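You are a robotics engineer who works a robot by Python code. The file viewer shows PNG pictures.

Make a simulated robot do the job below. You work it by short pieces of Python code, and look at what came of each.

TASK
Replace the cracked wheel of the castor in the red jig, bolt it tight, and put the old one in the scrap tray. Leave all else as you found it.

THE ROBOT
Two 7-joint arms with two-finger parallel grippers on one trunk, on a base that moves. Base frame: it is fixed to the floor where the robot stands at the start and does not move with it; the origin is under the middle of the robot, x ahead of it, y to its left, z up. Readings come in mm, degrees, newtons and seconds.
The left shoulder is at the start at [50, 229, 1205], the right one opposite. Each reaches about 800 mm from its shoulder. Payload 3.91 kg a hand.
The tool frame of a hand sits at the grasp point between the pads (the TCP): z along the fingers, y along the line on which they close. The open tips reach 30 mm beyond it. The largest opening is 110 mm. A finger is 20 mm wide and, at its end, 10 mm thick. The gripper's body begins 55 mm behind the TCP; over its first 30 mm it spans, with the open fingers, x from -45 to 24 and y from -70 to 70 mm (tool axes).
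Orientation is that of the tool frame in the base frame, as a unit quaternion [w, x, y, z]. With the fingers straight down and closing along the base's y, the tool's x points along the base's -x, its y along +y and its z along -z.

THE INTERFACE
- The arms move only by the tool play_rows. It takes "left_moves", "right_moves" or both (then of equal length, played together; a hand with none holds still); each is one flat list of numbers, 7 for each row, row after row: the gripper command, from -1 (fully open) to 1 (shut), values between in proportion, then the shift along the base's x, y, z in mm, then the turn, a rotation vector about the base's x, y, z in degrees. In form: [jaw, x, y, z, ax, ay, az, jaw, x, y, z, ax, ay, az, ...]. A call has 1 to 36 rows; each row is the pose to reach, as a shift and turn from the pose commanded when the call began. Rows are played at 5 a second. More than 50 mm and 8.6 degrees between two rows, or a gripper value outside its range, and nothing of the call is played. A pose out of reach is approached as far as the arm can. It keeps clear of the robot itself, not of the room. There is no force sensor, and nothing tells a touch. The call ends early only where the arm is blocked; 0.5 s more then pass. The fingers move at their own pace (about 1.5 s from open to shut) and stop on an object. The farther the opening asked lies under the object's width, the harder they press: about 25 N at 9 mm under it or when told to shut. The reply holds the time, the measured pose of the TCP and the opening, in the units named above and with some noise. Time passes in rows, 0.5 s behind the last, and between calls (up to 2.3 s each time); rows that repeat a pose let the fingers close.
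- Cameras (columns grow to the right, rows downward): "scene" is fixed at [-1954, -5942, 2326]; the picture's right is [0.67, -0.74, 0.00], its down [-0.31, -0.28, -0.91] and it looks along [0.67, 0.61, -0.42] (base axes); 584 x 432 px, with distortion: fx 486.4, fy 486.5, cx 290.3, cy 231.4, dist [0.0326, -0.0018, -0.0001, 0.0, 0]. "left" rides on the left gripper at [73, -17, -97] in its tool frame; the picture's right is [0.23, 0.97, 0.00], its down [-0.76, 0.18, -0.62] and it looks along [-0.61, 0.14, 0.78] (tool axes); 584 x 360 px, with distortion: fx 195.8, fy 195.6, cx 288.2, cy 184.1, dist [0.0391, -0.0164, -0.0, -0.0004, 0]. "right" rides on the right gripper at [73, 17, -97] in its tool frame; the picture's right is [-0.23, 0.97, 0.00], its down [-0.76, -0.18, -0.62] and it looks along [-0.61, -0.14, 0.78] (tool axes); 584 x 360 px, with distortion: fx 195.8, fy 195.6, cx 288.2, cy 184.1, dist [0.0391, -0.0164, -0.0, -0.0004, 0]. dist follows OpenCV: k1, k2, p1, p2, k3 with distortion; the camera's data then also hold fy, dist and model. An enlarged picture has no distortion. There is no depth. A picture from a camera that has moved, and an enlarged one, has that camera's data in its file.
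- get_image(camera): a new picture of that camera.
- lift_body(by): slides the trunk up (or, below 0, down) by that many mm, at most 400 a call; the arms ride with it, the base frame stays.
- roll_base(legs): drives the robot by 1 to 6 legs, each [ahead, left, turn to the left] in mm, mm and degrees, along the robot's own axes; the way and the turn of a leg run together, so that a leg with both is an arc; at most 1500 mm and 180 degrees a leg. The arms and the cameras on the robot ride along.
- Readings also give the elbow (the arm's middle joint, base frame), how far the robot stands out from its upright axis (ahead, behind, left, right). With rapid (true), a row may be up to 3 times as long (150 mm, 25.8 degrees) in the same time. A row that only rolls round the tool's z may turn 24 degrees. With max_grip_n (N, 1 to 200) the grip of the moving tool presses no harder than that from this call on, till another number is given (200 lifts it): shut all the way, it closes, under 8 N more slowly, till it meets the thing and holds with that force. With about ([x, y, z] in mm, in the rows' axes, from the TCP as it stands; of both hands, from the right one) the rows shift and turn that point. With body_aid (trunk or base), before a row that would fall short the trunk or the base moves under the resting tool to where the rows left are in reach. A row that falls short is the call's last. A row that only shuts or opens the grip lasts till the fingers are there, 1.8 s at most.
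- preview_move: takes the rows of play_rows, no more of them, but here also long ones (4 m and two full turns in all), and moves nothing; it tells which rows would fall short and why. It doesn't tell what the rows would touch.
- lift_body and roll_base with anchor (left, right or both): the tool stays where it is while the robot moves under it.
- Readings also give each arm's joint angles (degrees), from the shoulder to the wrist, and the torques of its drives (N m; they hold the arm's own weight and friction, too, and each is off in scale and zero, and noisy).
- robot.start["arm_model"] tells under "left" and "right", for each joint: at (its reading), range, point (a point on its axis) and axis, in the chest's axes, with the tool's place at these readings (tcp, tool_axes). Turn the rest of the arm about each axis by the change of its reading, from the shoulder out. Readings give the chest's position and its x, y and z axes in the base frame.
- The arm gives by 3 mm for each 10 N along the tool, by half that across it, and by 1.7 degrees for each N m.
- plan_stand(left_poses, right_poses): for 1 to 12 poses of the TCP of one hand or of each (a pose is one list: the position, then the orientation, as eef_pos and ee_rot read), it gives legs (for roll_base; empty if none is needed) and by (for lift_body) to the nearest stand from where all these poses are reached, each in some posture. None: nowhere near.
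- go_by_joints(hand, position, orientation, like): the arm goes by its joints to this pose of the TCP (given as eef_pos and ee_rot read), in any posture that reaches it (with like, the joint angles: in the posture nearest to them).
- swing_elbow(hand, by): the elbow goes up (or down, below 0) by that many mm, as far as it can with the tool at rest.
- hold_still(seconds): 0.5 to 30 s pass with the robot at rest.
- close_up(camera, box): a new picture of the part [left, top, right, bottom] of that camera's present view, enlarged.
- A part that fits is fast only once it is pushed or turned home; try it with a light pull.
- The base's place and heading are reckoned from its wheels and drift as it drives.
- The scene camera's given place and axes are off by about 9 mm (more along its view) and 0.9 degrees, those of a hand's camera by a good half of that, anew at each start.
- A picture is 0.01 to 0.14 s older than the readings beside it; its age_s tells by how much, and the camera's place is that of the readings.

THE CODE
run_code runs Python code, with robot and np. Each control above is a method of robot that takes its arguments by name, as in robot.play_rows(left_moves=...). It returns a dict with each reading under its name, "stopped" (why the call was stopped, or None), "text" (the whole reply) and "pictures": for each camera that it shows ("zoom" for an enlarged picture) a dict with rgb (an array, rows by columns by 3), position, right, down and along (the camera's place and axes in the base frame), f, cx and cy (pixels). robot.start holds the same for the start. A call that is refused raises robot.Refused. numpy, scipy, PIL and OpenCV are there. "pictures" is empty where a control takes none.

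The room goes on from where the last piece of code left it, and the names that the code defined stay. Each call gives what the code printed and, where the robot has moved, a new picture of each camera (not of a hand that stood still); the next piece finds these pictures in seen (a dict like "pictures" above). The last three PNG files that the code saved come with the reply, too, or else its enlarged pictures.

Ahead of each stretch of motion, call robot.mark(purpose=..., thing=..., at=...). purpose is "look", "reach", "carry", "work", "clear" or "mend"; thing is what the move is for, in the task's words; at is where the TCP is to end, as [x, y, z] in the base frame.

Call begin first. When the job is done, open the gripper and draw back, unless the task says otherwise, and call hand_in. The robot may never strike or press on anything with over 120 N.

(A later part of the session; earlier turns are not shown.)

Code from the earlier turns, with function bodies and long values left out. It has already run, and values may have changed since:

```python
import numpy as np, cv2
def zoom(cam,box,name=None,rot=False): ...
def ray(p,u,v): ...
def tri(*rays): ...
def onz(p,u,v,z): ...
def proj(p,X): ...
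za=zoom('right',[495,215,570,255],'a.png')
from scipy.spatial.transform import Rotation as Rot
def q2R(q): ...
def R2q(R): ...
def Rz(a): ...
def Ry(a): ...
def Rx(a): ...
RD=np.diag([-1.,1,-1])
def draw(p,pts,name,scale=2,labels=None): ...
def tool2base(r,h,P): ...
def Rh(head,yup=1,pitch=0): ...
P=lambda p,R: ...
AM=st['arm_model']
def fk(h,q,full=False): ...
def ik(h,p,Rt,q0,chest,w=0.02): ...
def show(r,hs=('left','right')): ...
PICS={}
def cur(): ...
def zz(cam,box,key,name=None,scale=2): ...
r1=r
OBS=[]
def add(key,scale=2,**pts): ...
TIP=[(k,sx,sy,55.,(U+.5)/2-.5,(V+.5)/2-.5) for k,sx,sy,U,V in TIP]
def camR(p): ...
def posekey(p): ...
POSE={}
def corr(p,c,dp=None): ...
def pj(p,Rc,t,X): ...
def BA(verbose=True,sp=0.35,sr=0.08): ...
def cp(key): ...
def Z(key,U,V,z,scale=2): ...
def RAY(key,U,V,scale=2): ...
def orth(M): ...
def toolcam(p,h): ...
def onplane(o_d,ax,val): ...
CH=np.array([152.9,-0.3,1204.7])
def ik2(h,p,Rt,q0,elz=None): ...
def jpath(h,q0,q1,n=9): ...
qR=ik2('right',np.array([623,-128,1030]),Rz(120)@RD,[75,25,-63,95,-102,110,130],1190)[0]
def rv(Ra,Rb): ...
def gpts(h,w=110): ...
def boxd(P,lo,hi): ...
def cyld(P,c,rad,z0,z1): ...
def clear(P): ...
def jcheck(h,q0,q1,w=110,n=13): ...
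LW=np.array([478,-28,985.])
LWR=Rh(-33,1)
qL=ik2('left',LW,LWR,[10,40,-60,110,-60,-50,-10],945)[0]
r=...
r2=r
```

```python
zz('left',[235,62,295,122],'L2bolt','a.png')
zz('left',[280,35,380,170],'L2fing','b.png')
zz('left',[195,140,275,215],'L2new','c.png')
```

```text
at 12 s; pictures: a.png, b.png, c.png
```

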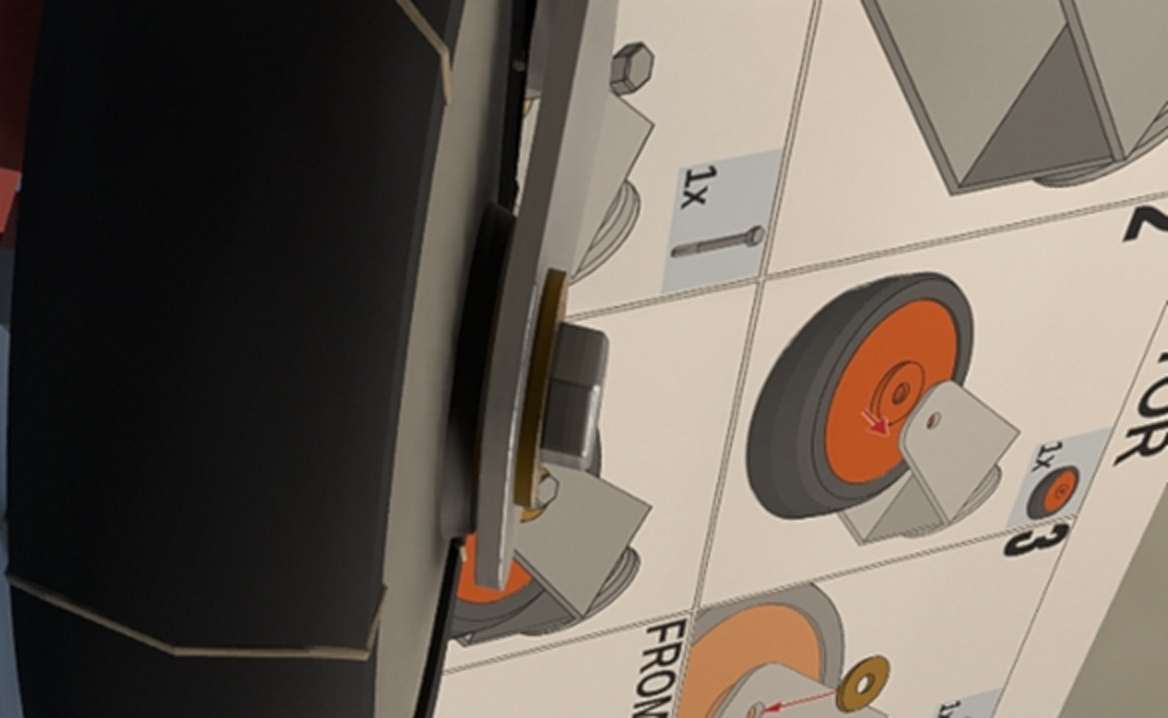

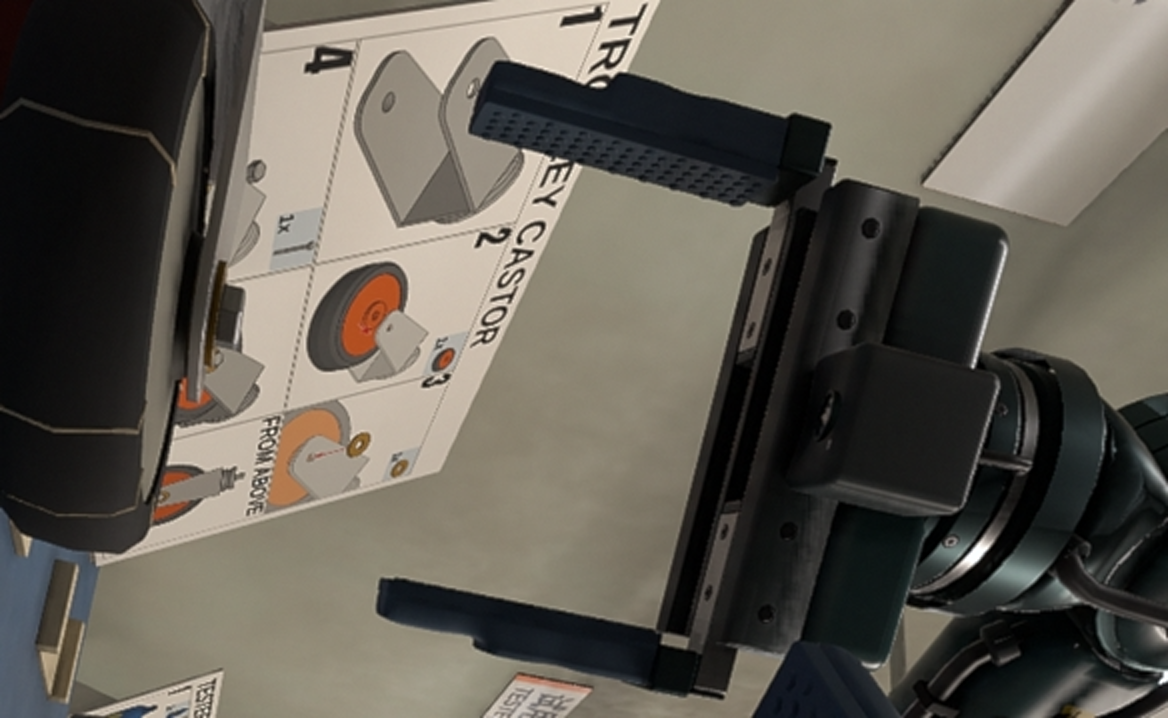

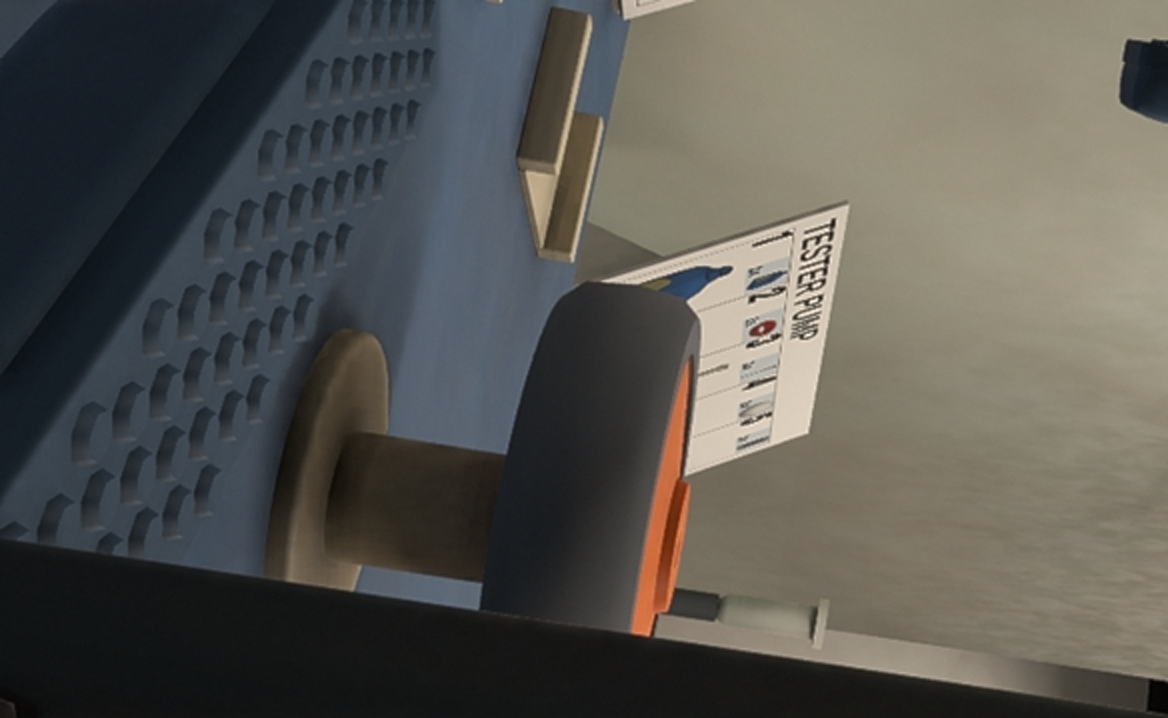

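```python
add('R2jig',pinR=(515,83),pinL=(414,593),fkR=(290,174),fkL=(266,490),bolt=(663,479),c1=(669,187),c2=(877,316),c3=(873,516),c4=(820,581),c5=(650,640),c6=(503,582))
add('L1jig',c1=(355,245),c2=(340,46),c4=(575,42),c5=(698,222),c6=(688,364))
add('R1jig',c1=(471,394),c3=(665,169),c4=(738,183),c5=(820,263))
add('R2bolt',bolt=(572,431),wash=(570,381))
add('L1bolt',bolt=(539,374),wash=(567,364),c1=(176,396),c5=(1087,342))
add('L2bolt',bolt=(597,400),wash=(548,391),c4=(384,587),c5=(448,103))
add('L2jig',pinL=(562,112),fkL=(608,127))
add('L2new',hub=(677,547))
OBS[:]=[o for o in OBS if o[1]!='blkR']
BA(sp=0.6,sr=0.08)
tp=tool2base(r2,'right',[[x,y,30] for x in(-9.5,9.5) for y in(-55,55)])
draw(cp('L2fing'),tp,'a.png')
```

```text
cost 28.6 L [-6.47  3.04 -1.   -0.14  0.28  0.41] R [-3.55 -3.28  1.3   0.12  0.2  -0.46] w,dz,drift [ 9.58 -0.6  -1.05  1.67 -0.1 ]
bolt [ 621.4 -127.2  952. ] [0.5 0.5 0.6]
c1 [ 635.6 -172.6  936.5] [0.6 0.5 0.8]
c2 [ 591.4 -164.   936.9] [0.6 0.6 0.9]
c3 [ 571.7 -124.7  932.2] [0.6 0.6 1. ]
c4 [ 577.6 -107.8  936.5] [0.5 0.5 0.6]
c5 [609.2 -81.2 936.5] [0.5 0.5 0.6]
c6 [646.1 -86.1 936.5] [0.6 0.6 1. ]
fkL [696.9 -97.6 944.3] [0.7 0.5 0.7]
fkR [ 696.5 -156.8  945.3] [0.7 0.6 0.9]
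hFL [ 759.1 -276.6  856.5] [1.2 1.  1.4]
hFR [ 758.4 -414.3  857.7] [1.4 1.6 1.7]
hNL [ 700.6 -276.4  856.2] [1.  0.9 1.2]
hNR [ 700.3 -415.3  856.3] [1.2 1.4 1.5]
hub [ 540.5 -375.9  935.6] [0.8 0.9 1.1]
jFL [790.2 -43.8 858.4] [2.7 1.  3.8]
jbL [770.7 -59.4 863.9] [2.4 1.1 3.5]
pinL [665.  -75.5 934.1] [0.6 0.6 0.7]
pinR [ 664.5 -179.3  934.6] [0.6 0.6 0.8]
tube [ 729.8 -311.5  892.7] [1.  1.  1.2]
wash [ 621.4 -127.4  946.5] [0.5 0.5 0.6]
[('L1fa', 'fkL', [-0.1, -1.8]), ('zl', 'hFL', [-2.0, -0.0]), ('zl2', 'jbL', [1.7, 0.0]), ('L2bolt', 'c5', [0.1, -2.4])]
at 12 s; pictures: a.png
```

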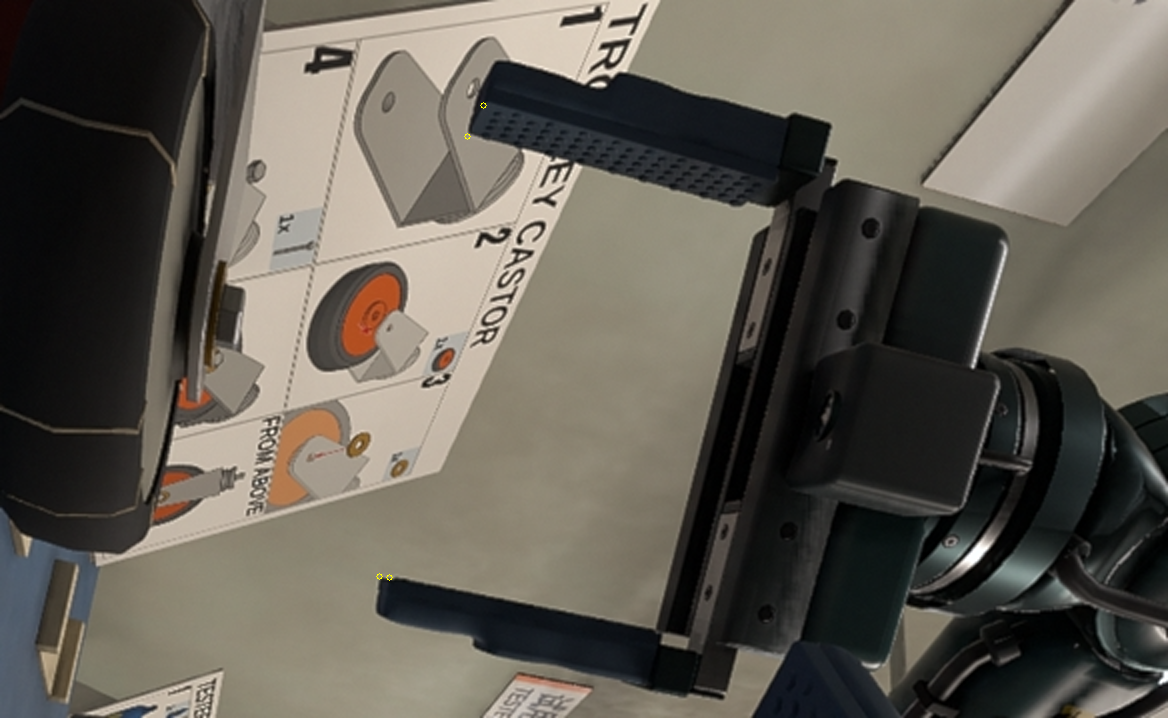

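```python
CMD={'left':[LW.copy(),LWR.copy(),110.],'right':[np.array([623.,-128,1030]),Rz(120)@RD,110.]}
G=lambda w: float(np.clip(1-w/55.,-1,1))
def rows_of(h,poses):
    p0,R0,_=CMD[h];out=[];prev=np.zeros(3)
    for p,Rr,w in poses:
        v=rv(R0,Rr);n=np.linalg.norm(v)
        if n>1e-6:   # keep the rotation vector continuous beyond 180 deg
            c=[v,v*(1-360/n),v*(1+360/n)];v=min(c,key=lambda a:np.linalg.norm(a-prev))
        prev=v;out+=[G(w),*(np.array(p)-p0),*v]
    return [float(a) for a in out]
def play(left=None,right=None,preview=False,**kw):
    n=max(len(left or []),len(right or []));a={}
    for h,ps in(('left',left),('right',right)):
        if ps: ps=list(ps)+[ps[-1]]*(n-len(ps));a[h+'_moves']=rows_of(h,ps)
    if preview: t=robot.preview_move(**a)['text'];print(t);return t
    r=robot.play_rows(**a,**kw)
    for h,ps in(('left',left),('right',right)):
        if ps: CMD[h]=[np.array(ps[-1][0],float),np.array(ps[-1][1]),ps[-1][2]]
    show(r,[h for h,ps in(('left',left),('right',right)) if ps])
    if r['stopped'] or 'short' in r['text']: print(r['text'])
    return r
def seg(a,p=None,R=None,w=None,n=5,ease=True,wfast=True):
    p0,R0,w0=a;p=p0 if p is None else np.array(p,float);R=R0 if R is None else R;w=w0 if w is None else w
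    v=rv(R0,R);out=[]
    for i in range(1,n+1):
        s=i/n
        if ease: s=0.5*s+0.5*(3*s*s-2*s**3) if ease==1 else 1-(1-s)**2
        out.append([p0+(p-p0)*s,Rot.from_rotvec(v*s,degrees=True).as_matrix()@R0,w if wfast else w0+(w-w0)*s])
    return out
B=np.array([621.4,-127.3])
robot.mark(purpose='reach',thing='bolt',at=[*B,977.5])
r=play(right=seg(CMD['right'],[*B,977.5],w=24,n=8))
zz('right',[255,135,335,200],'R3bolt','a.png')
zz('left',[240,62,310,130],'L3bolt','b.png')
```

```text
t 13.6 stopped None
right [620.4, -127.0, 977.2] [0.0, 0.866, -0.5, -0.001] w 24.7 q [80.0, 34.0, -83.8, 97.6, -98.0, 91.7, 123.0] tq [13.59, 0.87, 6.27, 0.96, 0.06, 0.15, 0.03] el [466.5, -384.2, 1162.1]
at 14 s; pictures: scene, right, a.png, b.png
```

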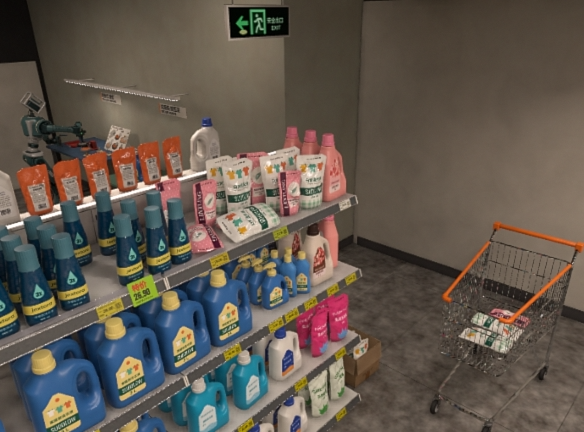

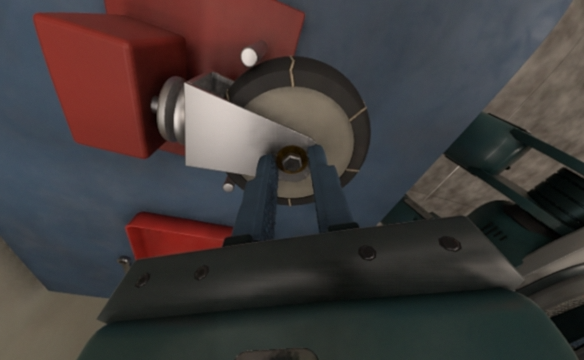

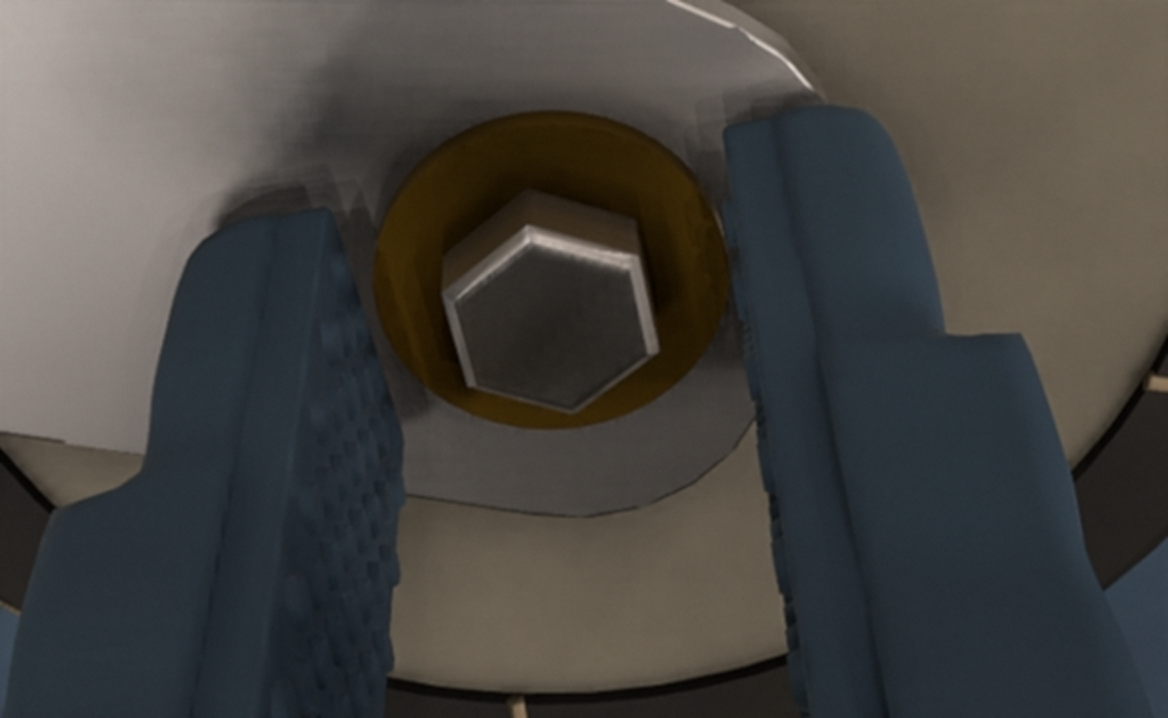

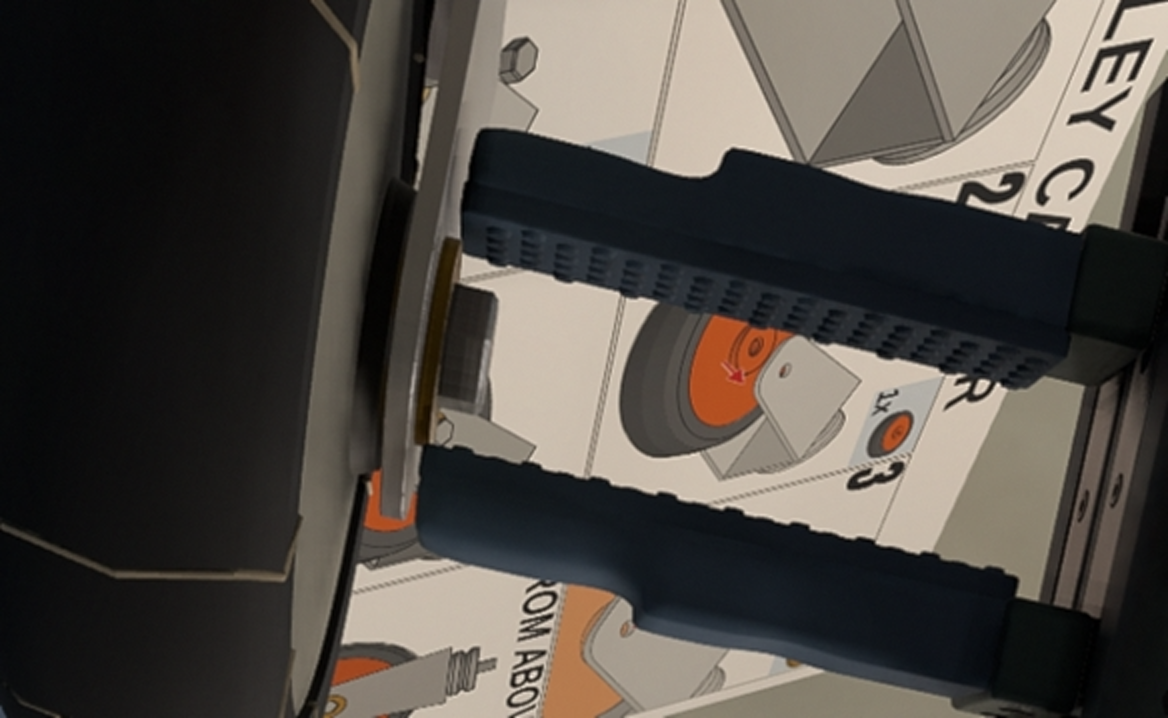

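```python
add('R3bolt',bolt=(551,324),wash=(552,272))
TIP+= [('R3bolt',1,-1,24.7/2,(329+.5)/2-.5,(210+.5)/2-.5),('R3bolt',1,1,24.7/2,(724+.5)/2-.5,(129+.5)/2-.5),('R3bolt',-1,-1,24.7/2,(403+.5)/2-.5,(440+.5)/2-.5)]
BA(sp=0.6,sr=0.08)
def TR(key,U,V,scale=2):
    p=PICS[key];return ray(toolcam(p,p['cam']),(U+.5)/scale-.5,(V+.5)/scale-.5)
for z in (24,25,26): print(z,onplane(TR('R3bolt',551,324),2,z),onplane(TR('R3bolt',552,272),2,z+5.4))
print([onplane(TR('R3bolt',*uv),2,29.5) for uv in[(329,210),(724,129),(403,440)]])
print(PICS['R3bolt']['position'],POSE[posekey(PICS['R3bolt'])])
```

```text
cost 33.1 L [-6.5   3.18 -1.05 -0.12  0.28  0.41] R [-3.29 -3.19  1.39  0.13  0.15 -0.48] w,dz,drift [ 9.55 -0.74 -0.97  1.7  -0.1 ]
bolt [ 621.4 -127.3  951.9] [0.4 0.4 0.6]
c1 [ 635.6 -172.8  936.4] [0.5 0.5 0.8]
c2 [ 591.4 -164.2  936.8] [0.5 0.5 0.9]
c3 [ 571.7 -124.9  932.1] [0.6 0.6 1. ]
c4 [ 577.6 -107.9  936.4] [0.5 0.5 0.6]
c5 [609.2 -81.4 936.4] [0.4 0.5 0.6]
c6 [646.1 -86.2 936.3] [0.5 0.6 0.9]
fkL [697.  -97.7 944.1] [0.6 0.5 0.7]
fkR [ 696.5 -157.   945.2] [0.6 0.5 0.9]
hFL [ 759.2 -276.8  856.3] [1.1 0.9 1.3]
hFR [ 758.4 -414.6  857.5] [1.3 1.5 1.6]
hNL [ 700.6 -276.6  856. ] [0.9 0.8 1.2]
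hNR [ 700.3 -415.6  856.2] [1.1 1.3 1.4]
hub [ 540.5 -376.   935.5] [0.8 0.8 1.1]
jFL [790.3 -43.8 858.1] [2.6 1.  3.8]
jbL [770.8 -59.4 863.7] [2.4 1.1 3.5]
pinL [665.  -75.6 933.9] [0.6 0.5 0.7]
pinR [ 664.5 -179.5  934.4] [0.5 0.5 0.8]
tube [ 729.9 -311.6  892.6] [0.9 0.9 1.1]
wash [ 621.4 -127.6  946.3] [0.4 0.4 0.6]
[('L1fa', 'fkL', [-0.1, -1.8]), ('zl', 'hFL', [-2.0, -0.0]), ('zl2', 'jbL', [1.7, 0.0]), ('L2bolt', 'c5', [0.0, -2.4]), ('R1jig', 'tip', [-1.0, -1.7]), ('R3bolt', 'tip', [4.5, -1.7]), ('R3bolt', 'tip', [-4.0, 1.2]), ('R3bolt', 'tip', [4.0, 0.5])]
24 [ 1.1 -0.1 24. ] [ 1.6  0.1 29.4]
25 [ 0.5 -0.3 25. ] [ 1.  -0.  30.4]
26 [-0.2 -0.4 26. ] [ 0.4 -0.1 31.4]
[array([  9.3, -13. ,  29.5]), array([ 9.5, 12.9, 29.5]), array([ -9.5, -12.9,  29.5])]
[ 643.  -198.6 1073.3] [-0.01350128  0.27323762  0.13353721  0.01442974  0.00198048 -0.00181753]
at 14 s; pictures: none, as the robot has not moved
```

```python
YAW=120.
def RY(y): return Rz(y)@RD
def twist(y0,y1,z0,z1,w=0,xy=None,step=22,ramp=True):
    xy=B if xy is None else xy
    n=int(np.ceil(abs(y1-y0)/step))+(1 if ramp else 0)
    wts=np.ones(n)
    if ramp and n>2: wts[0]=wts[-1]=0.5
    s=np.cumsum(wts)/wts.sum()
    return [[np.array([*xy,z0+(z1-z0)*a]),RY(y0+(y1-y0)*a),w] for a in s]
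robot.mark(purpose='work',thing='bolt',at=[*B,978.3])
rows=[[np.array([*B,978.0]),RY(120),24]]+[[np.array([*B,978.0]),RY(120),0]]+twist(120,210,978,978.3,step=18)
r=play(right=rows)
zz('right',[255,135,335,200],'R4bolt','a.png')
zz('left',[240,62,310,130],'L4bolt','b.png')
```

```text
t 15.7 stopped None
right [622.8, -127.2, 978.2] [0.001, 0.966, 0.26, -0.001] w 13.9 q [83.1, 34.1, -87.2, 97.2, -95.7, 89.6, 33.0] tq [13.95, 1.68, 6.28, 0.03, -0.4, 0.32, -0.13] el [473.2, -385.0, 1173.9]
at 16 s; pictures: scene, right, a.png, b.png
```

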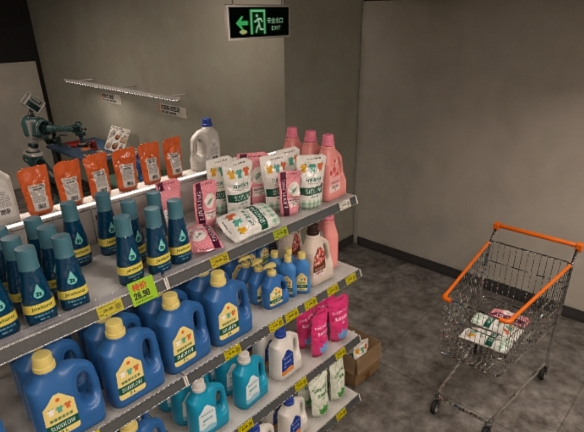

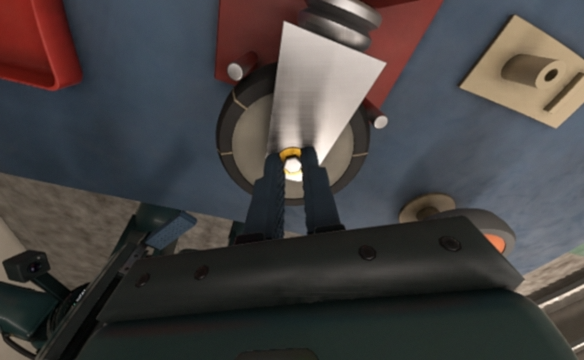

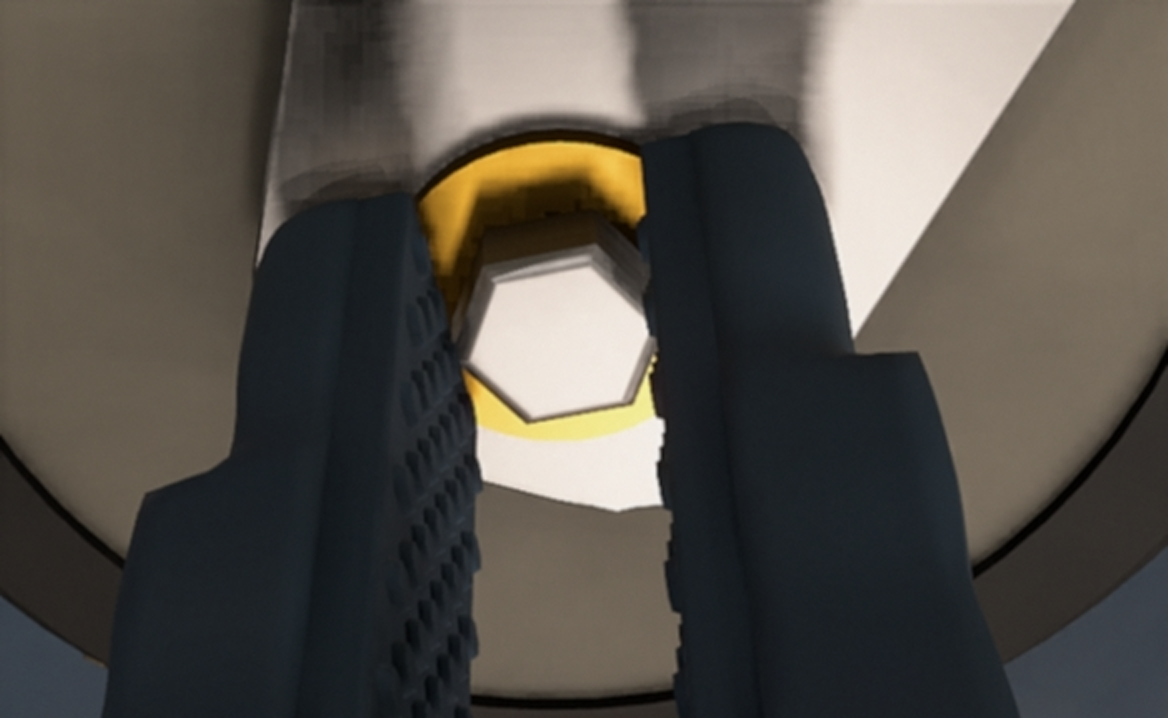

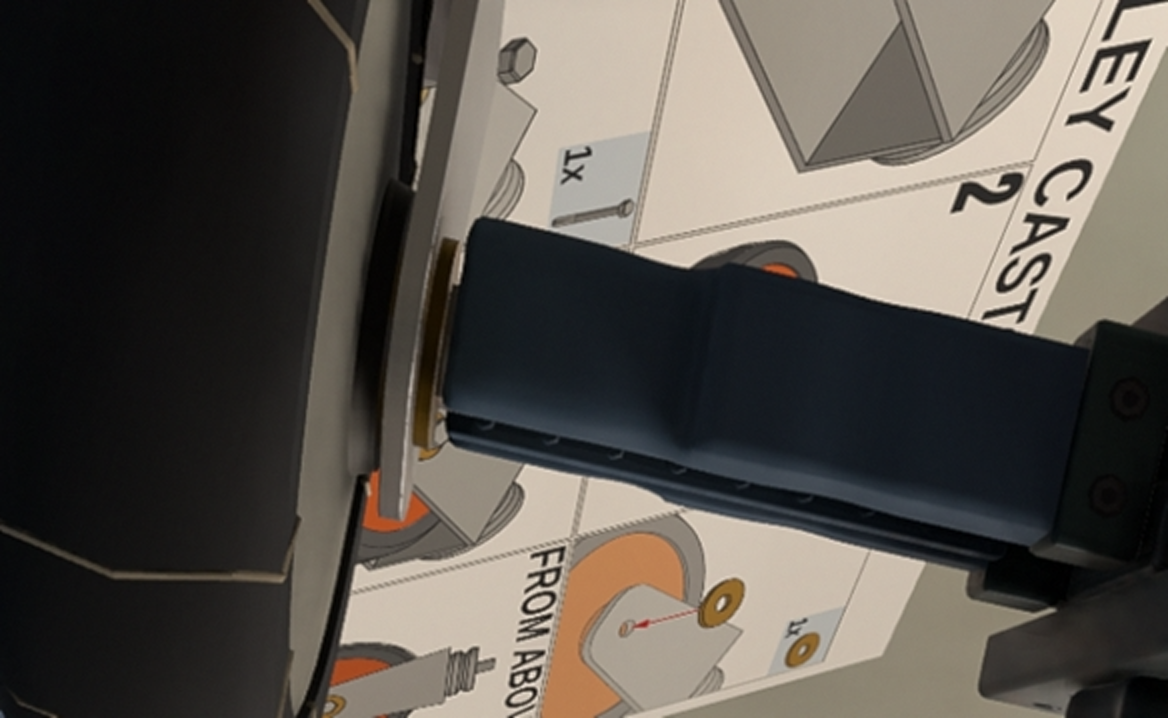

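```python
def hexang(key,uvs,z=952):
    V=np.array([Z(key,*uv,z) for uv in uvs]);c=V.mean(0);a=np.degrees(np.arctan2((V-c)[:,1],(V-c)[:,0]))
    m=np.degrees(np.angle(np.exp(1j*np.radians(a*6)).mean()))/6
    return c.round(1),round(m,1),np.linalg.norm(V-c,axis=1).round(1)
print(hexang('R2bolt',[(550,318),(667,357),(688,468),(594,538),(478,507),(456,400)]))
print(hexang('R3bolt',[(531,243),(630,268),(648,348),(570,400),(473,381),(457,305)]))
print(hexang('R4bolt',[(493,284),(589,264),(650,324),(626,400),(529,419),(468,361)]))
print(r['text'])
zz('right',[280,148,308,176],'R4b','a.png')
```

```text
(array([ 621.4, -127.2,  952. ]), np.float64(-0.8), array([6.3, 6.4, 6.4, 6.1, 6.4, 6.3]))
(array([ 621.4, -127.2,  952. ]), np.float64(0.2), array([6.3, 6.5, 6.6, 6. , 6.7, 6.2]))
(array([ 622.7, -127.7,  952. ]), np.float64(1.1), array([6.2, 6.2, 6.1, 6.4, 6.3, 6.1]))
time: 15.7
left_eef_pos: [478.8, -27.2, 984.7]
left_ee_rot: [0.624, 0.621, 0.335, 0.337]
left_width: 109.8
left_joint angles: [43.9, 30.1, -104.9, 130.5, -55.0, -72.6, -0.2]
left_joint torques: [7.8, -0.72, 3.04, 4.23, -1.09, 0.07, 0.02]
left_elbow: [390.3, 368.4, 1000.0]
right_eef_pos: [622.8, -127.2, 978.2]
right_ee_rot: [0.001, 0.966, 0.26, -0.001]
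right_width: 13.9
right_joint angles: [83.1, 34.1, -87.2, 97.2, -95.7, 89.6, 33.0]
right_joint torques: [13.95, 1.68, 6.28, 0.03, -0.4, 0.32, -0.13]
right_elbow: [473.2, -385.0, 1173.9]
right joints allow a turn about the tool's z of: [140.0, -200.0]
trunk travel left (down, up): [-425.0, 78.0]
robot x, y, heading: [153.6, -0.6, -0.1]
stands out: [567.0, 295.0, 431.0, 447.0]
chest position: [153.4, -0.2, 1202.1]
chest axes: [[1.0, 0.0021, 0.0001], [-0.0021, 1.0, -0.0003], [-0.0001, 0.0003, 1.0]]
at 16 s; pictures: a.png
```

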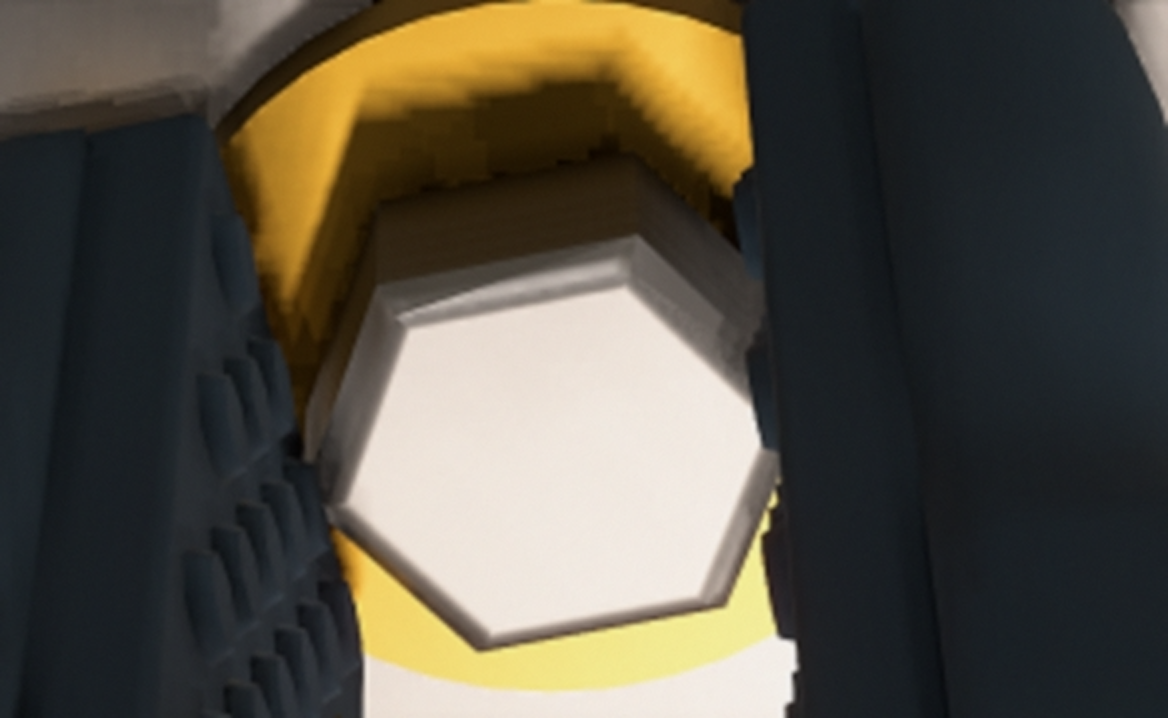

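```python
robot.mark(purpose='work',thing='bolt',at=[*B,978.0])
r=play(right=twist(210,258,978.2,978.0,step=12))
zz('right',[255,135,335,200],'R5bolt','a.png')
zz('left',[240,62,310,130],'L5bolt','b.png')
```

```text
t 17.1 stopped None
right [621.2, -126.5, 977.5] [-0.001, 0.778, 0.628, -0.003] w 13.9 q [83.7, 34.1, -88.0, 97.2, -95.2, 89.4, -14.9] tq [14.53, 0.52, 6.28, -0.2, -0.72, 0.01, -0.09] el [471.2, -388.6, 1173.6]
at 17 s; pictures: scene, right, a.png, b.png
```

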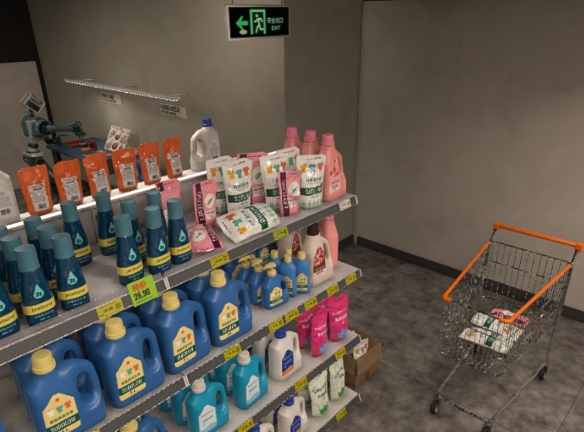

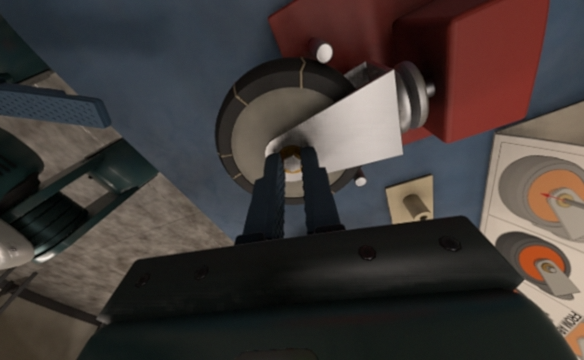

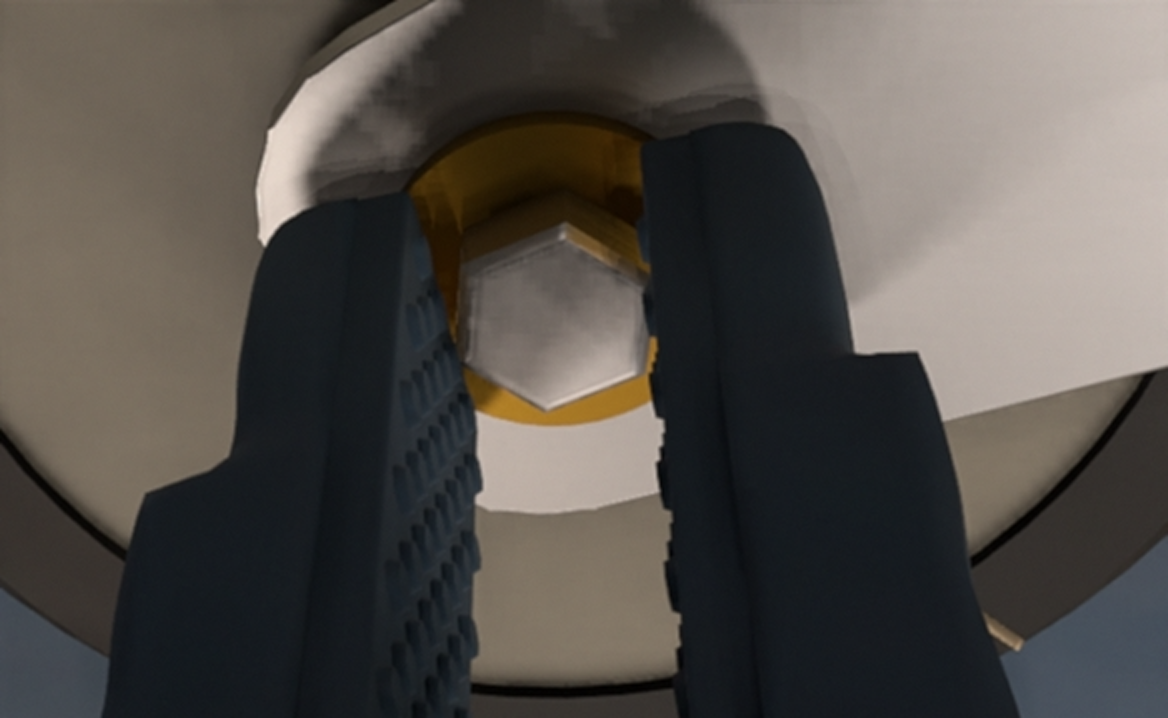

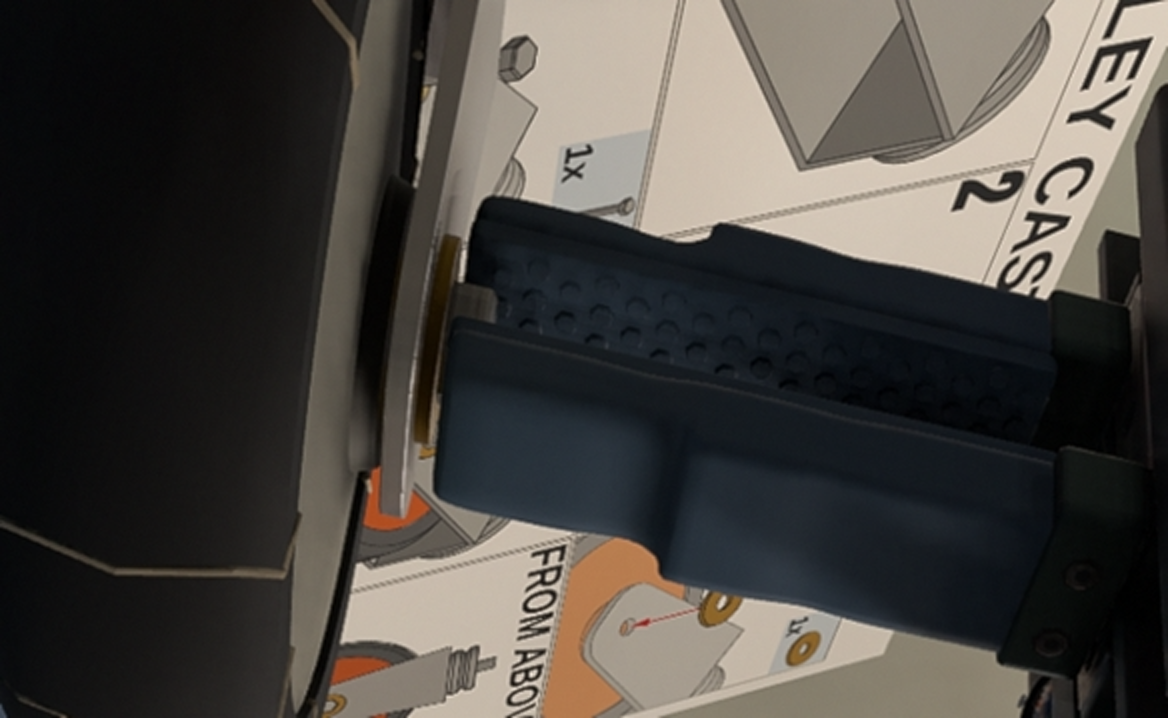

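```python
print(hexang('R5bolt',[(564,238),(643,282),(638,370),(548,405),(472,362),(476,272)]))
print('ring',Z('L1fb',277,556,858),'handle',Z('L1fb',520,592,856))
print('tray',[Z('L1tray',*uv,882) for uv in[(378,48),(930,190),(255,555),(590,615)]])
p=dict(za,cam='right')
c=cp(p);print('ring',onz(c,88,193,858),'open',onz(c,505,137,856),onz(c,460,148,856),onz(c,540,116,856))
print(seen.keys())
zz('scene',[45,105,105,165],'S2','a.png')
```

```text
(array([ 621.9, -127.5,  952. ]), np.float64(2.1), array([6.4, 6.3, 6.5, 6.5, 6.4, 6.4]))
ring [849.1 245.3 858. ] handle [848.3 311.4 856. ]
tray [array([589.8,  80.8, 882. ]), array([586.2, 293. , 882. ]), array([802.4,  88.6, 882. ]), array([800.8, 263.6, 882. ])]
ring [854.  251.7 858. ] open [852.5 401.7 856. ] [856.7 388.3 856. ] [840.4 407.3 856. ]
dict_keys(['scene', 'right', 'left'])
at 17 s; pictures: a.png
```

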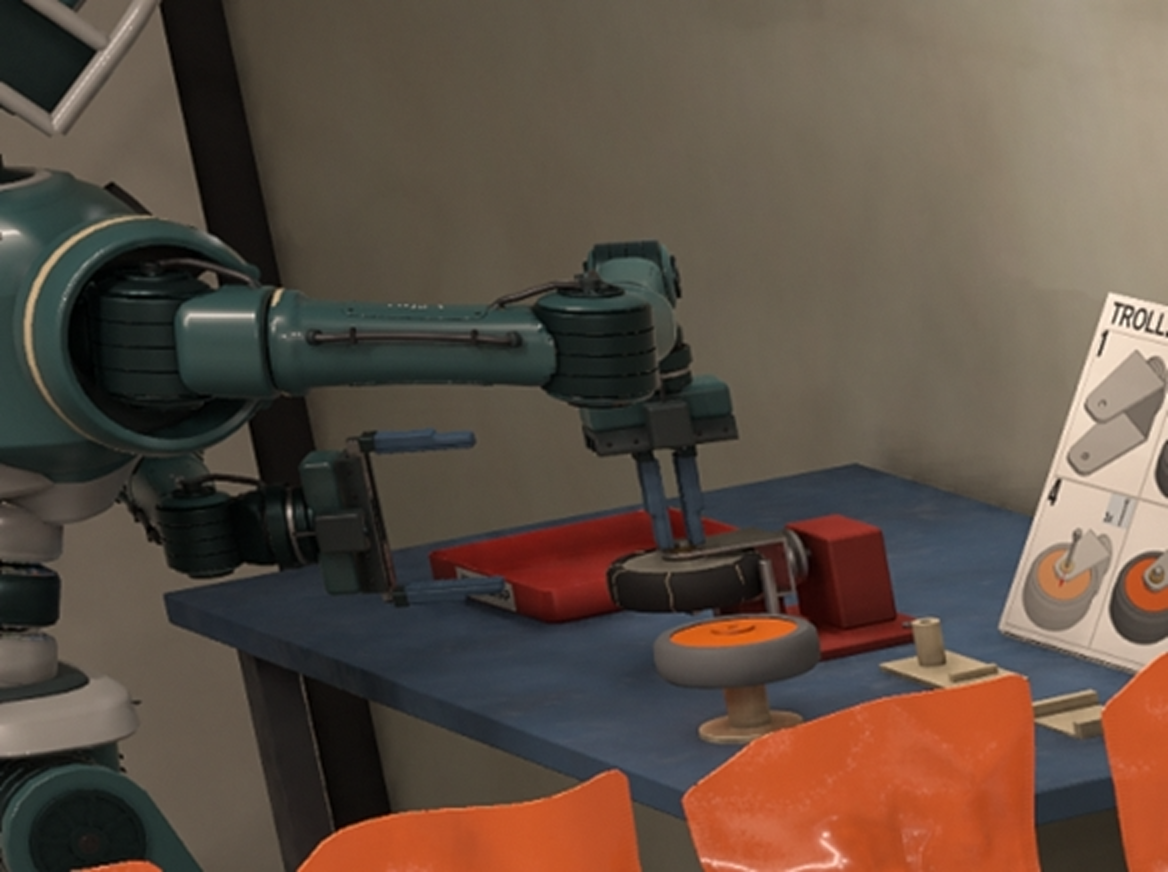

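```python
RO=np.array([548.,-255,1015]);ROR=Rx(25)@RY(90)
print(ROR.round(2))
def via(a,pts,n,w=None,ease=True):
    """smooth path from pose a through waypoints [(p,R,s)], s in (0,1]"""
    from scipy.interpolate import PchipInterpolator as PI
    S=[0]+[q[2] for q in pts];Pp=[a[0]]+[np.array(q[0],float) for q in pts]
    Rs=[a[1]]+[q[1] for q in pts];fp=PI(S,np.array(Pp));ft=PI(S,np.arange(len(S)))
    ang=np.r_[0,np.cumsum([np.linalg.norm(rv(Rs[i],Rs[i+1]))+1e-6 for i in range(len(Rs)-1)])];fa=PI(S,ang)
    out=[]
    for i in range(1,n+1):
        s=i/n
        if ease: s=0.6*s+0.4*(3*s*s-2*s**3)
        t=float(fa(s));k=min(np.searchsorted(ang,t,side='right')-1,len(Rs)-2);u=(t-ang[k])/(ang[k+1]-ang[k])
        out.append([fp(s),Rot.from_rotvec(rv(Rs[k],Rs[k+1])*u,degrees=True).as_matrix()@Rs[k],a[2] if w is None else w])
    return out
def steps(h,ps):
    a=[CMD[h]]+list(ps)
    return round(max(np.linalg.norm(a[i+1][0]-a[i][0]) for i in range(len(ps))),1),round(max(np.linalg.norm(rv(a[i][1],a[i+1][1])) for i in range(len(ps))),1)
LS=np.array([760.,323,1000]);LSR=RY(90)
for elz in (1170,1200): print(ik2('left',LS,LSR,[88,25,-90,45,-90,90,-85],elz))
qL2=ik2('left',LS,LSR,[88,25,-90,45,-90,90,-85],1190)[0]
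jcheck('left',r['left_joint angles'],qL2)
for e in (1170,1200): print(ik2('left',LS,LSR,[88,25,-90,45,90,-90,95],e))
jcheck('left',r['left_joint angles'],ik2('left',LS,LSR,[88,25,-90,45,90,-90,95],1190)[0])
```

```text
[[-0.   -1.    0.  ]
 [-0.91  0.    0.42]
 [-0.42  0.   -0.91]]
(array([  81.,   34.,  -74.,   52., -103.,   95.,  -74.]), 0.0, array([ 467.,  388., 1170.]))
(array([ 89.,  35., -91.,  52., -89.,  88., -73.]), 0.0, array([ 467.,  391., 1200.]))
0.0 [479. -29. 986.] {'table': 64}
0.08 [502. -53. 985.] {'table': 47, 'wheel': 43}
0.17 [526. -69. 977.] {'table': 35, 'wheel': 10, 'fork': 37}
0.25 [553. -77. 963.] {'table': 29, 'wheel': 0, 'fork': 13, 'jig': 57, 'tray': 68}
0.33 [583. -73. 946.] {'table': 28, 'wheel': 0, 'fork': 17, 'jig': 42, 'tray': 37}
0.42 [618. -57. 929.] {'table': 31, 'wheel': 0, 'fork': 20, 'jig': 33, 'tray': 19}
0.5 [656. -28. 914.] {'table': 39, 'wheel': 0, 'fork': 14, 'jig': 29, 'tray': 19}
0.58 [694.  14. 905.] {'table': 22, 'wheel': 35, 'fork': 62, 'jig': 20, 'tray': 20}
0.67 [728.  67. 904.] {'table': 12, 'jig': 69, 'tray': 13}
0.75 [754. 129. 914.] {'table': 18, 'tray': 0}
0.83 [770. 195. 933.] {'table': 39, 'tray': 9}
0.92 [772. 260. 961.] {'tray': 42}
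1.0 [761. 321. 997.] {}
(array([ 81.,  34., -74.,  52.,  77., -95., 106.]), 0.0, array([ 467.,  388., 1170.]))
(array([ 89.,  35., -91.,  52.,  91., -88., 107.]), 0.0, array([ 467.,  391., 1200.]))
0.0 [479. -29. 986.] {'table': 64}
0.08 [531.  -8. 944.] {'table': 24, 'wheel': 64}
0.17 [582.  25. 911.] {'table': 0, 'jig': 57, 'tray': 52}
0.25 [629.  67. 888.] {'table': 0, 'tray': 22}
0.33 [669. 113. 875.] {'table': 0, 'tray': 3}
0.42 [700. 161. 870.] {'table': 0, 'tray': 0}
0.5 [723. 207. 873.] {'table': 0, 'tray': 0}
0.58 [737. 247. 881.] {'table': 0, 'tray': 0}
0.67 [745. 279. 894.] {'table': 0, 'tray': 0}
0.75 [750. 302. 912.] {'table': 17, 'tray': 0}
0.83 [753. 316. 934.] {'table': 46, 'tray': 17}
0.92 [756. 322. 962.] {'tray': 51}
1.0 [761. 322. 997.] {}
at 17 s; pictures: none, as the robot has not moved
```

```python
def jstat(h,q0,q1,w=110,n=21):
    Ts=[];mc={}
    for s in np.linspace(0,1,n):
        q=np.array(q0)*(1-s)+np.array(q1)*s;T,RR,pts=fk(h,q,True);Ts.append(T+CH)
        for k,v in clear(T+CH+gpts(h,w)@RR.T).items(): mc[k]=min(mc.get(k,99),v)
    Ts=np.array(Ts);d=Ts[-1]-Ts[0];L=np.linalg.norm(d);dev=np.linalg.norm(np.cross(Ts-Ts[0],d/L),axis=1).max()
    return dict(len=round(np.linalg.norm(np.diff(Ts,axis=0),axis=1).sum()),straight=round(L),dev=round(dev),minz=round(Ts[:,2].min()),miny=round(Ts[:,1].min()),clear=mc)
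CH0=CH.copy();CH=CH0+[90,0,0]
LS=np.array([850.,323,990])
qL2,e,el=ik2('left',LS,LSR,[88,25,-90,45,-90,90,-85],1180);print(qL2,e,el)
for p,hd,pt in [([640,80,1060],-33,0),([680,130,1080],-33,0),([720,150,1080],-33,0),([740,170,1060],-30,10),([760,200,1080],-25,10),([700,130,1060],-45,10)]:
  for elz in (1000,1070):
    q,e,el=ik2('left',np.array(p,float),Rh(hd,1,pt),r['left_joint angles'],elz)
    print(p,hd,pt,q,e,el,jstat('left',q,qL2,w=60))
CH=CH0
```

```text
[ 84.  35. -82.  52. -96.  90. -73.] 0.0 [ 557.  390. 1180.]
[640, 80, 1060] -33 0 [ 15.  49. -50. 141. -28. -38. -24.] 0.0 [ 360.  452. 1000.] {'len': 498, 'straight': 328, 'dev': 143, 'minz': 935, 'miny': 24, 'clear': {'tray': 20, 'table': 50}}
[640, 80, 1060] -33 0 [ 42.  57. -79. 141. -39. -48.  -1.] 0.0 [ 420.  478. 1070.] {'len': 471, 'straight': 328, 'dev': 133, 'minz': 948, 'miny': 37, 'clear': {'tray': 34, 'table': 61}}
[680, 130, 1080] -33 0 [  7.  49. -28. 137.  -2. -27. -42.] 0.0 [ 338.  458. 1000.] {'len': 469, 'straight': 270, 'dev': 138, 'minz': 952, 'miny': 59, 'clear': {'tray': 38, 'table': 67}}
[680, 130, 1080] -33 0 [ 27.  62. -52. 137. -26. -31.  -7.] 0.0 [ 375.  496. 1070.] {'len': 408, 'straight': 273, 'dev': 121, 'minz': 953, 'miny': 89, 'clear': {'tray': 39, 'table': 68}}
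[720, 150, 1080] -33 0 [ 11.  48. -26. 130.  12. -23. -53.] 0.0 [ 352.  455. 1000.] {'len': 453, 'straight': 238, 'dev': 123, 'minz': 960, 'miny': 70, 'clear': {'tray': 46}}
[720, 150, 1080] -33 0 [ 28.  62. -48. 130. -21. -24.  -9.] 0.0 [ 381.  494. 1070.] {'len': 368, 'straight': 235, 'dev': 111, 'minz': 958, 'miny': 110, 'clear': {'tray': 45}}
[740, 170, 1060] -30 10 [ 14.  47. -23. 127.  27. -33. -65.] 0.0 [ 363.  452. 1000.] {'len': 480, 'straight': 202, 'dev': 118, 'minz': 970, 'miny': 80, 'clear': {'tray': 57}}
[740, 170, 1060] -30 10 [ 29.  61. -45. 127.   8. -28. -34.] 0.0 [ 385.  493. 1070.] {'len': 378, 'straight': 201, 'dev': 98, 'minz': 968, 'miny': 115, 'clear': {'tray': 55}}
[760, 200, 1080] -25 10 [ 16.  47. -19. 125.  29. -38. -66.] 0.0 [ 370.  449. 1000.] {'len': 501, 'straight': 172, 'dev': 130, 'minz': 974, 'miny': 92, 'clear': {'tray': 62}}
[760, 200, 1080] -25 10 [ 29.  61. -38. 125.  14. -31. -38.] 0.0 [ 384.  493. 1070.] {'len': 397, 'straight': 175, 'dev': 110, 'minz': 974, 'miny': 128, 'clear': {'tray': 63}}
[700, 130, 1060] -45 10 [ 12.  48. -22. 129.  53. -30. -89.] 0.0 [ 355.  454. 1000.] {'len': 508, 'straight': 252, 'dev': 123, 'minz': 971, 'miny': 78, 'clear': {'tray': 58}}
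[700, 130, 1060] -45 10 [ 27.  62. -44. 129.  33. -19. -60.] 0.0 [ 379.  495. 1070.] {'len': 406, 'straight': 252, 'dev': 90, 'minz': 970, 'miny': 105, 'clear': {'tray': 56}}
at 17 s; pictures: none, as the robot has not moved
```

```python
from scipy.optimize import minimize
qa=np.array(r['left_joint angles']);rgL=np.array(AM['left']['range'])
GP=gpts('left',110)
def cost(qm):
    c=0;prev=None;Rp=None
    for (q0,q1,dx) in((qa,qm,0),(qm,qL2,90)):
        for s in np.linspace(0,1,7):
            T,RR=fk('left',q0*(1-s)+q1*s);T=T+CH0+[dx,0,0]
            if prev is not None: c+=np.linalg.norm(T-prev)+1.0*np.linalg.norm(rv(Rp,RR))
            prev=T;Rp=RR
            Pp=T+GP@RR.T
            c+=3*max(0,50-cyld(Pp,[621,-127],63,850,950))+3*max(0,50-boxd(Pp,[585,78,850],[803,300,882]))
        c+=0.5*np.linalg.norm(q1-q0)
    return c+10*np.maximum(0,np.maximum(rgL[:,0]+8-qm,qm-rgL[:,1]+8)).sum()
best=None
for q0 in ([55,45,-75,105,-60,0,-35],[70,50,-90,110,-80,20,-30]):
    s=minimize(cost,np.array(q0,float),method='Powell',options=dict(maxfev=900,xtol=0.5,ftol=1e-3))
    print(s.fun,s.x.round(0))
    if best is None or s.fun<best.fun: best=s
qm=best.x.round(0);jcheck('left',qa,qm,n=7);CH=CH0+[90,0,0];jcheck('left',qm,qL2,n=7);CH=CH0
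T,RR=fk('left',qm);print((T+CH).round(0),RR.round(2))
```

```text
887.4325441128015 [ 63.  67. -76. 111. -55.  19. -19.]
865.7279284059325 [ 73.  69. -91. 116. -56.  26. -21.]
0.0 [479. -29. 986.] {'table': 64}
0.17 [506. -26. 988.] {'table': 56, 'wheel': 60}
0.33 [531. -13. 988.] {'table': 54, 'wheel': 55, 'tray': 64}
0.5 [554.  11. 987.] {'table': 58, 'tray': 52}
0.67 [573.  47. 989.] {'table': 69, 'tray': 42}
0.83 [586.  93. 995.] {'tray': 58}
1.0 [ 592.  149. 1006.] {}
0.0 [ 682.  149. 1006.] {}
0.17 [723. 170. 988.] {'tray': 64}
0.33 [764. 196. 975.] {'tray': 65}
0.5 [799. 227. 969.] {'tray': 54}
0.67 [827. 260. 969.] {'tray': 51}
0.83 [845. 292. 977.] {'tray': 60}
1.0 [851. 321. 990.] {}
[ 592.  149. 1006.] [[ 0.66 -0.69  0.3 ]
 [-0.19 -0.54 -0.82]
 [ 0.73  0.49 -0.48]]
at 17 s; pictures: none, as the robot has not moved
```

```python
robot.mark(purpose='clear',thing='bolt',at=RO.tolist())
a=CMD['right']
rows=[[a[0].copy(),a[1],30],[a[0]+[0,0,2],a[1],30]]
# lift, draw back and unwind the wrist on the way
ys=np.linspace(258,90,23)[1:];n=len(ys)
path=via([a[0]+[0,0,2],np.eye(3),30],[([612,-140,1005],np.eye(3),0.3),(RO,np.eye(3),1)],n,ease=False)
for i,(y,q) in enumerate(zip(ys,path)):
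    s=(i+1)/n;t=25*(3*s*s-2*s**3)
    rows.append([q[0],Rx(t)@RY(y),30+50*s])
print(steps('right',rows));play(right=rows,preview=True)
print([clear(p+gpts('right',w)@R_.T) for p,R_,w in rows[4::4]])
```

```text
(np.float64(12.6), np.float64(7.8))
every row is in reach
[{'wheel': 28, 'fork': 14}, {'wheel': 36, 'fork': 23}, {'wheel': 36, 'fork': 32}, {'wheel': 48, 'fork': 41}, {'wheel': 56, 'fork': 55}]
at 17 s; pictures: scene
```

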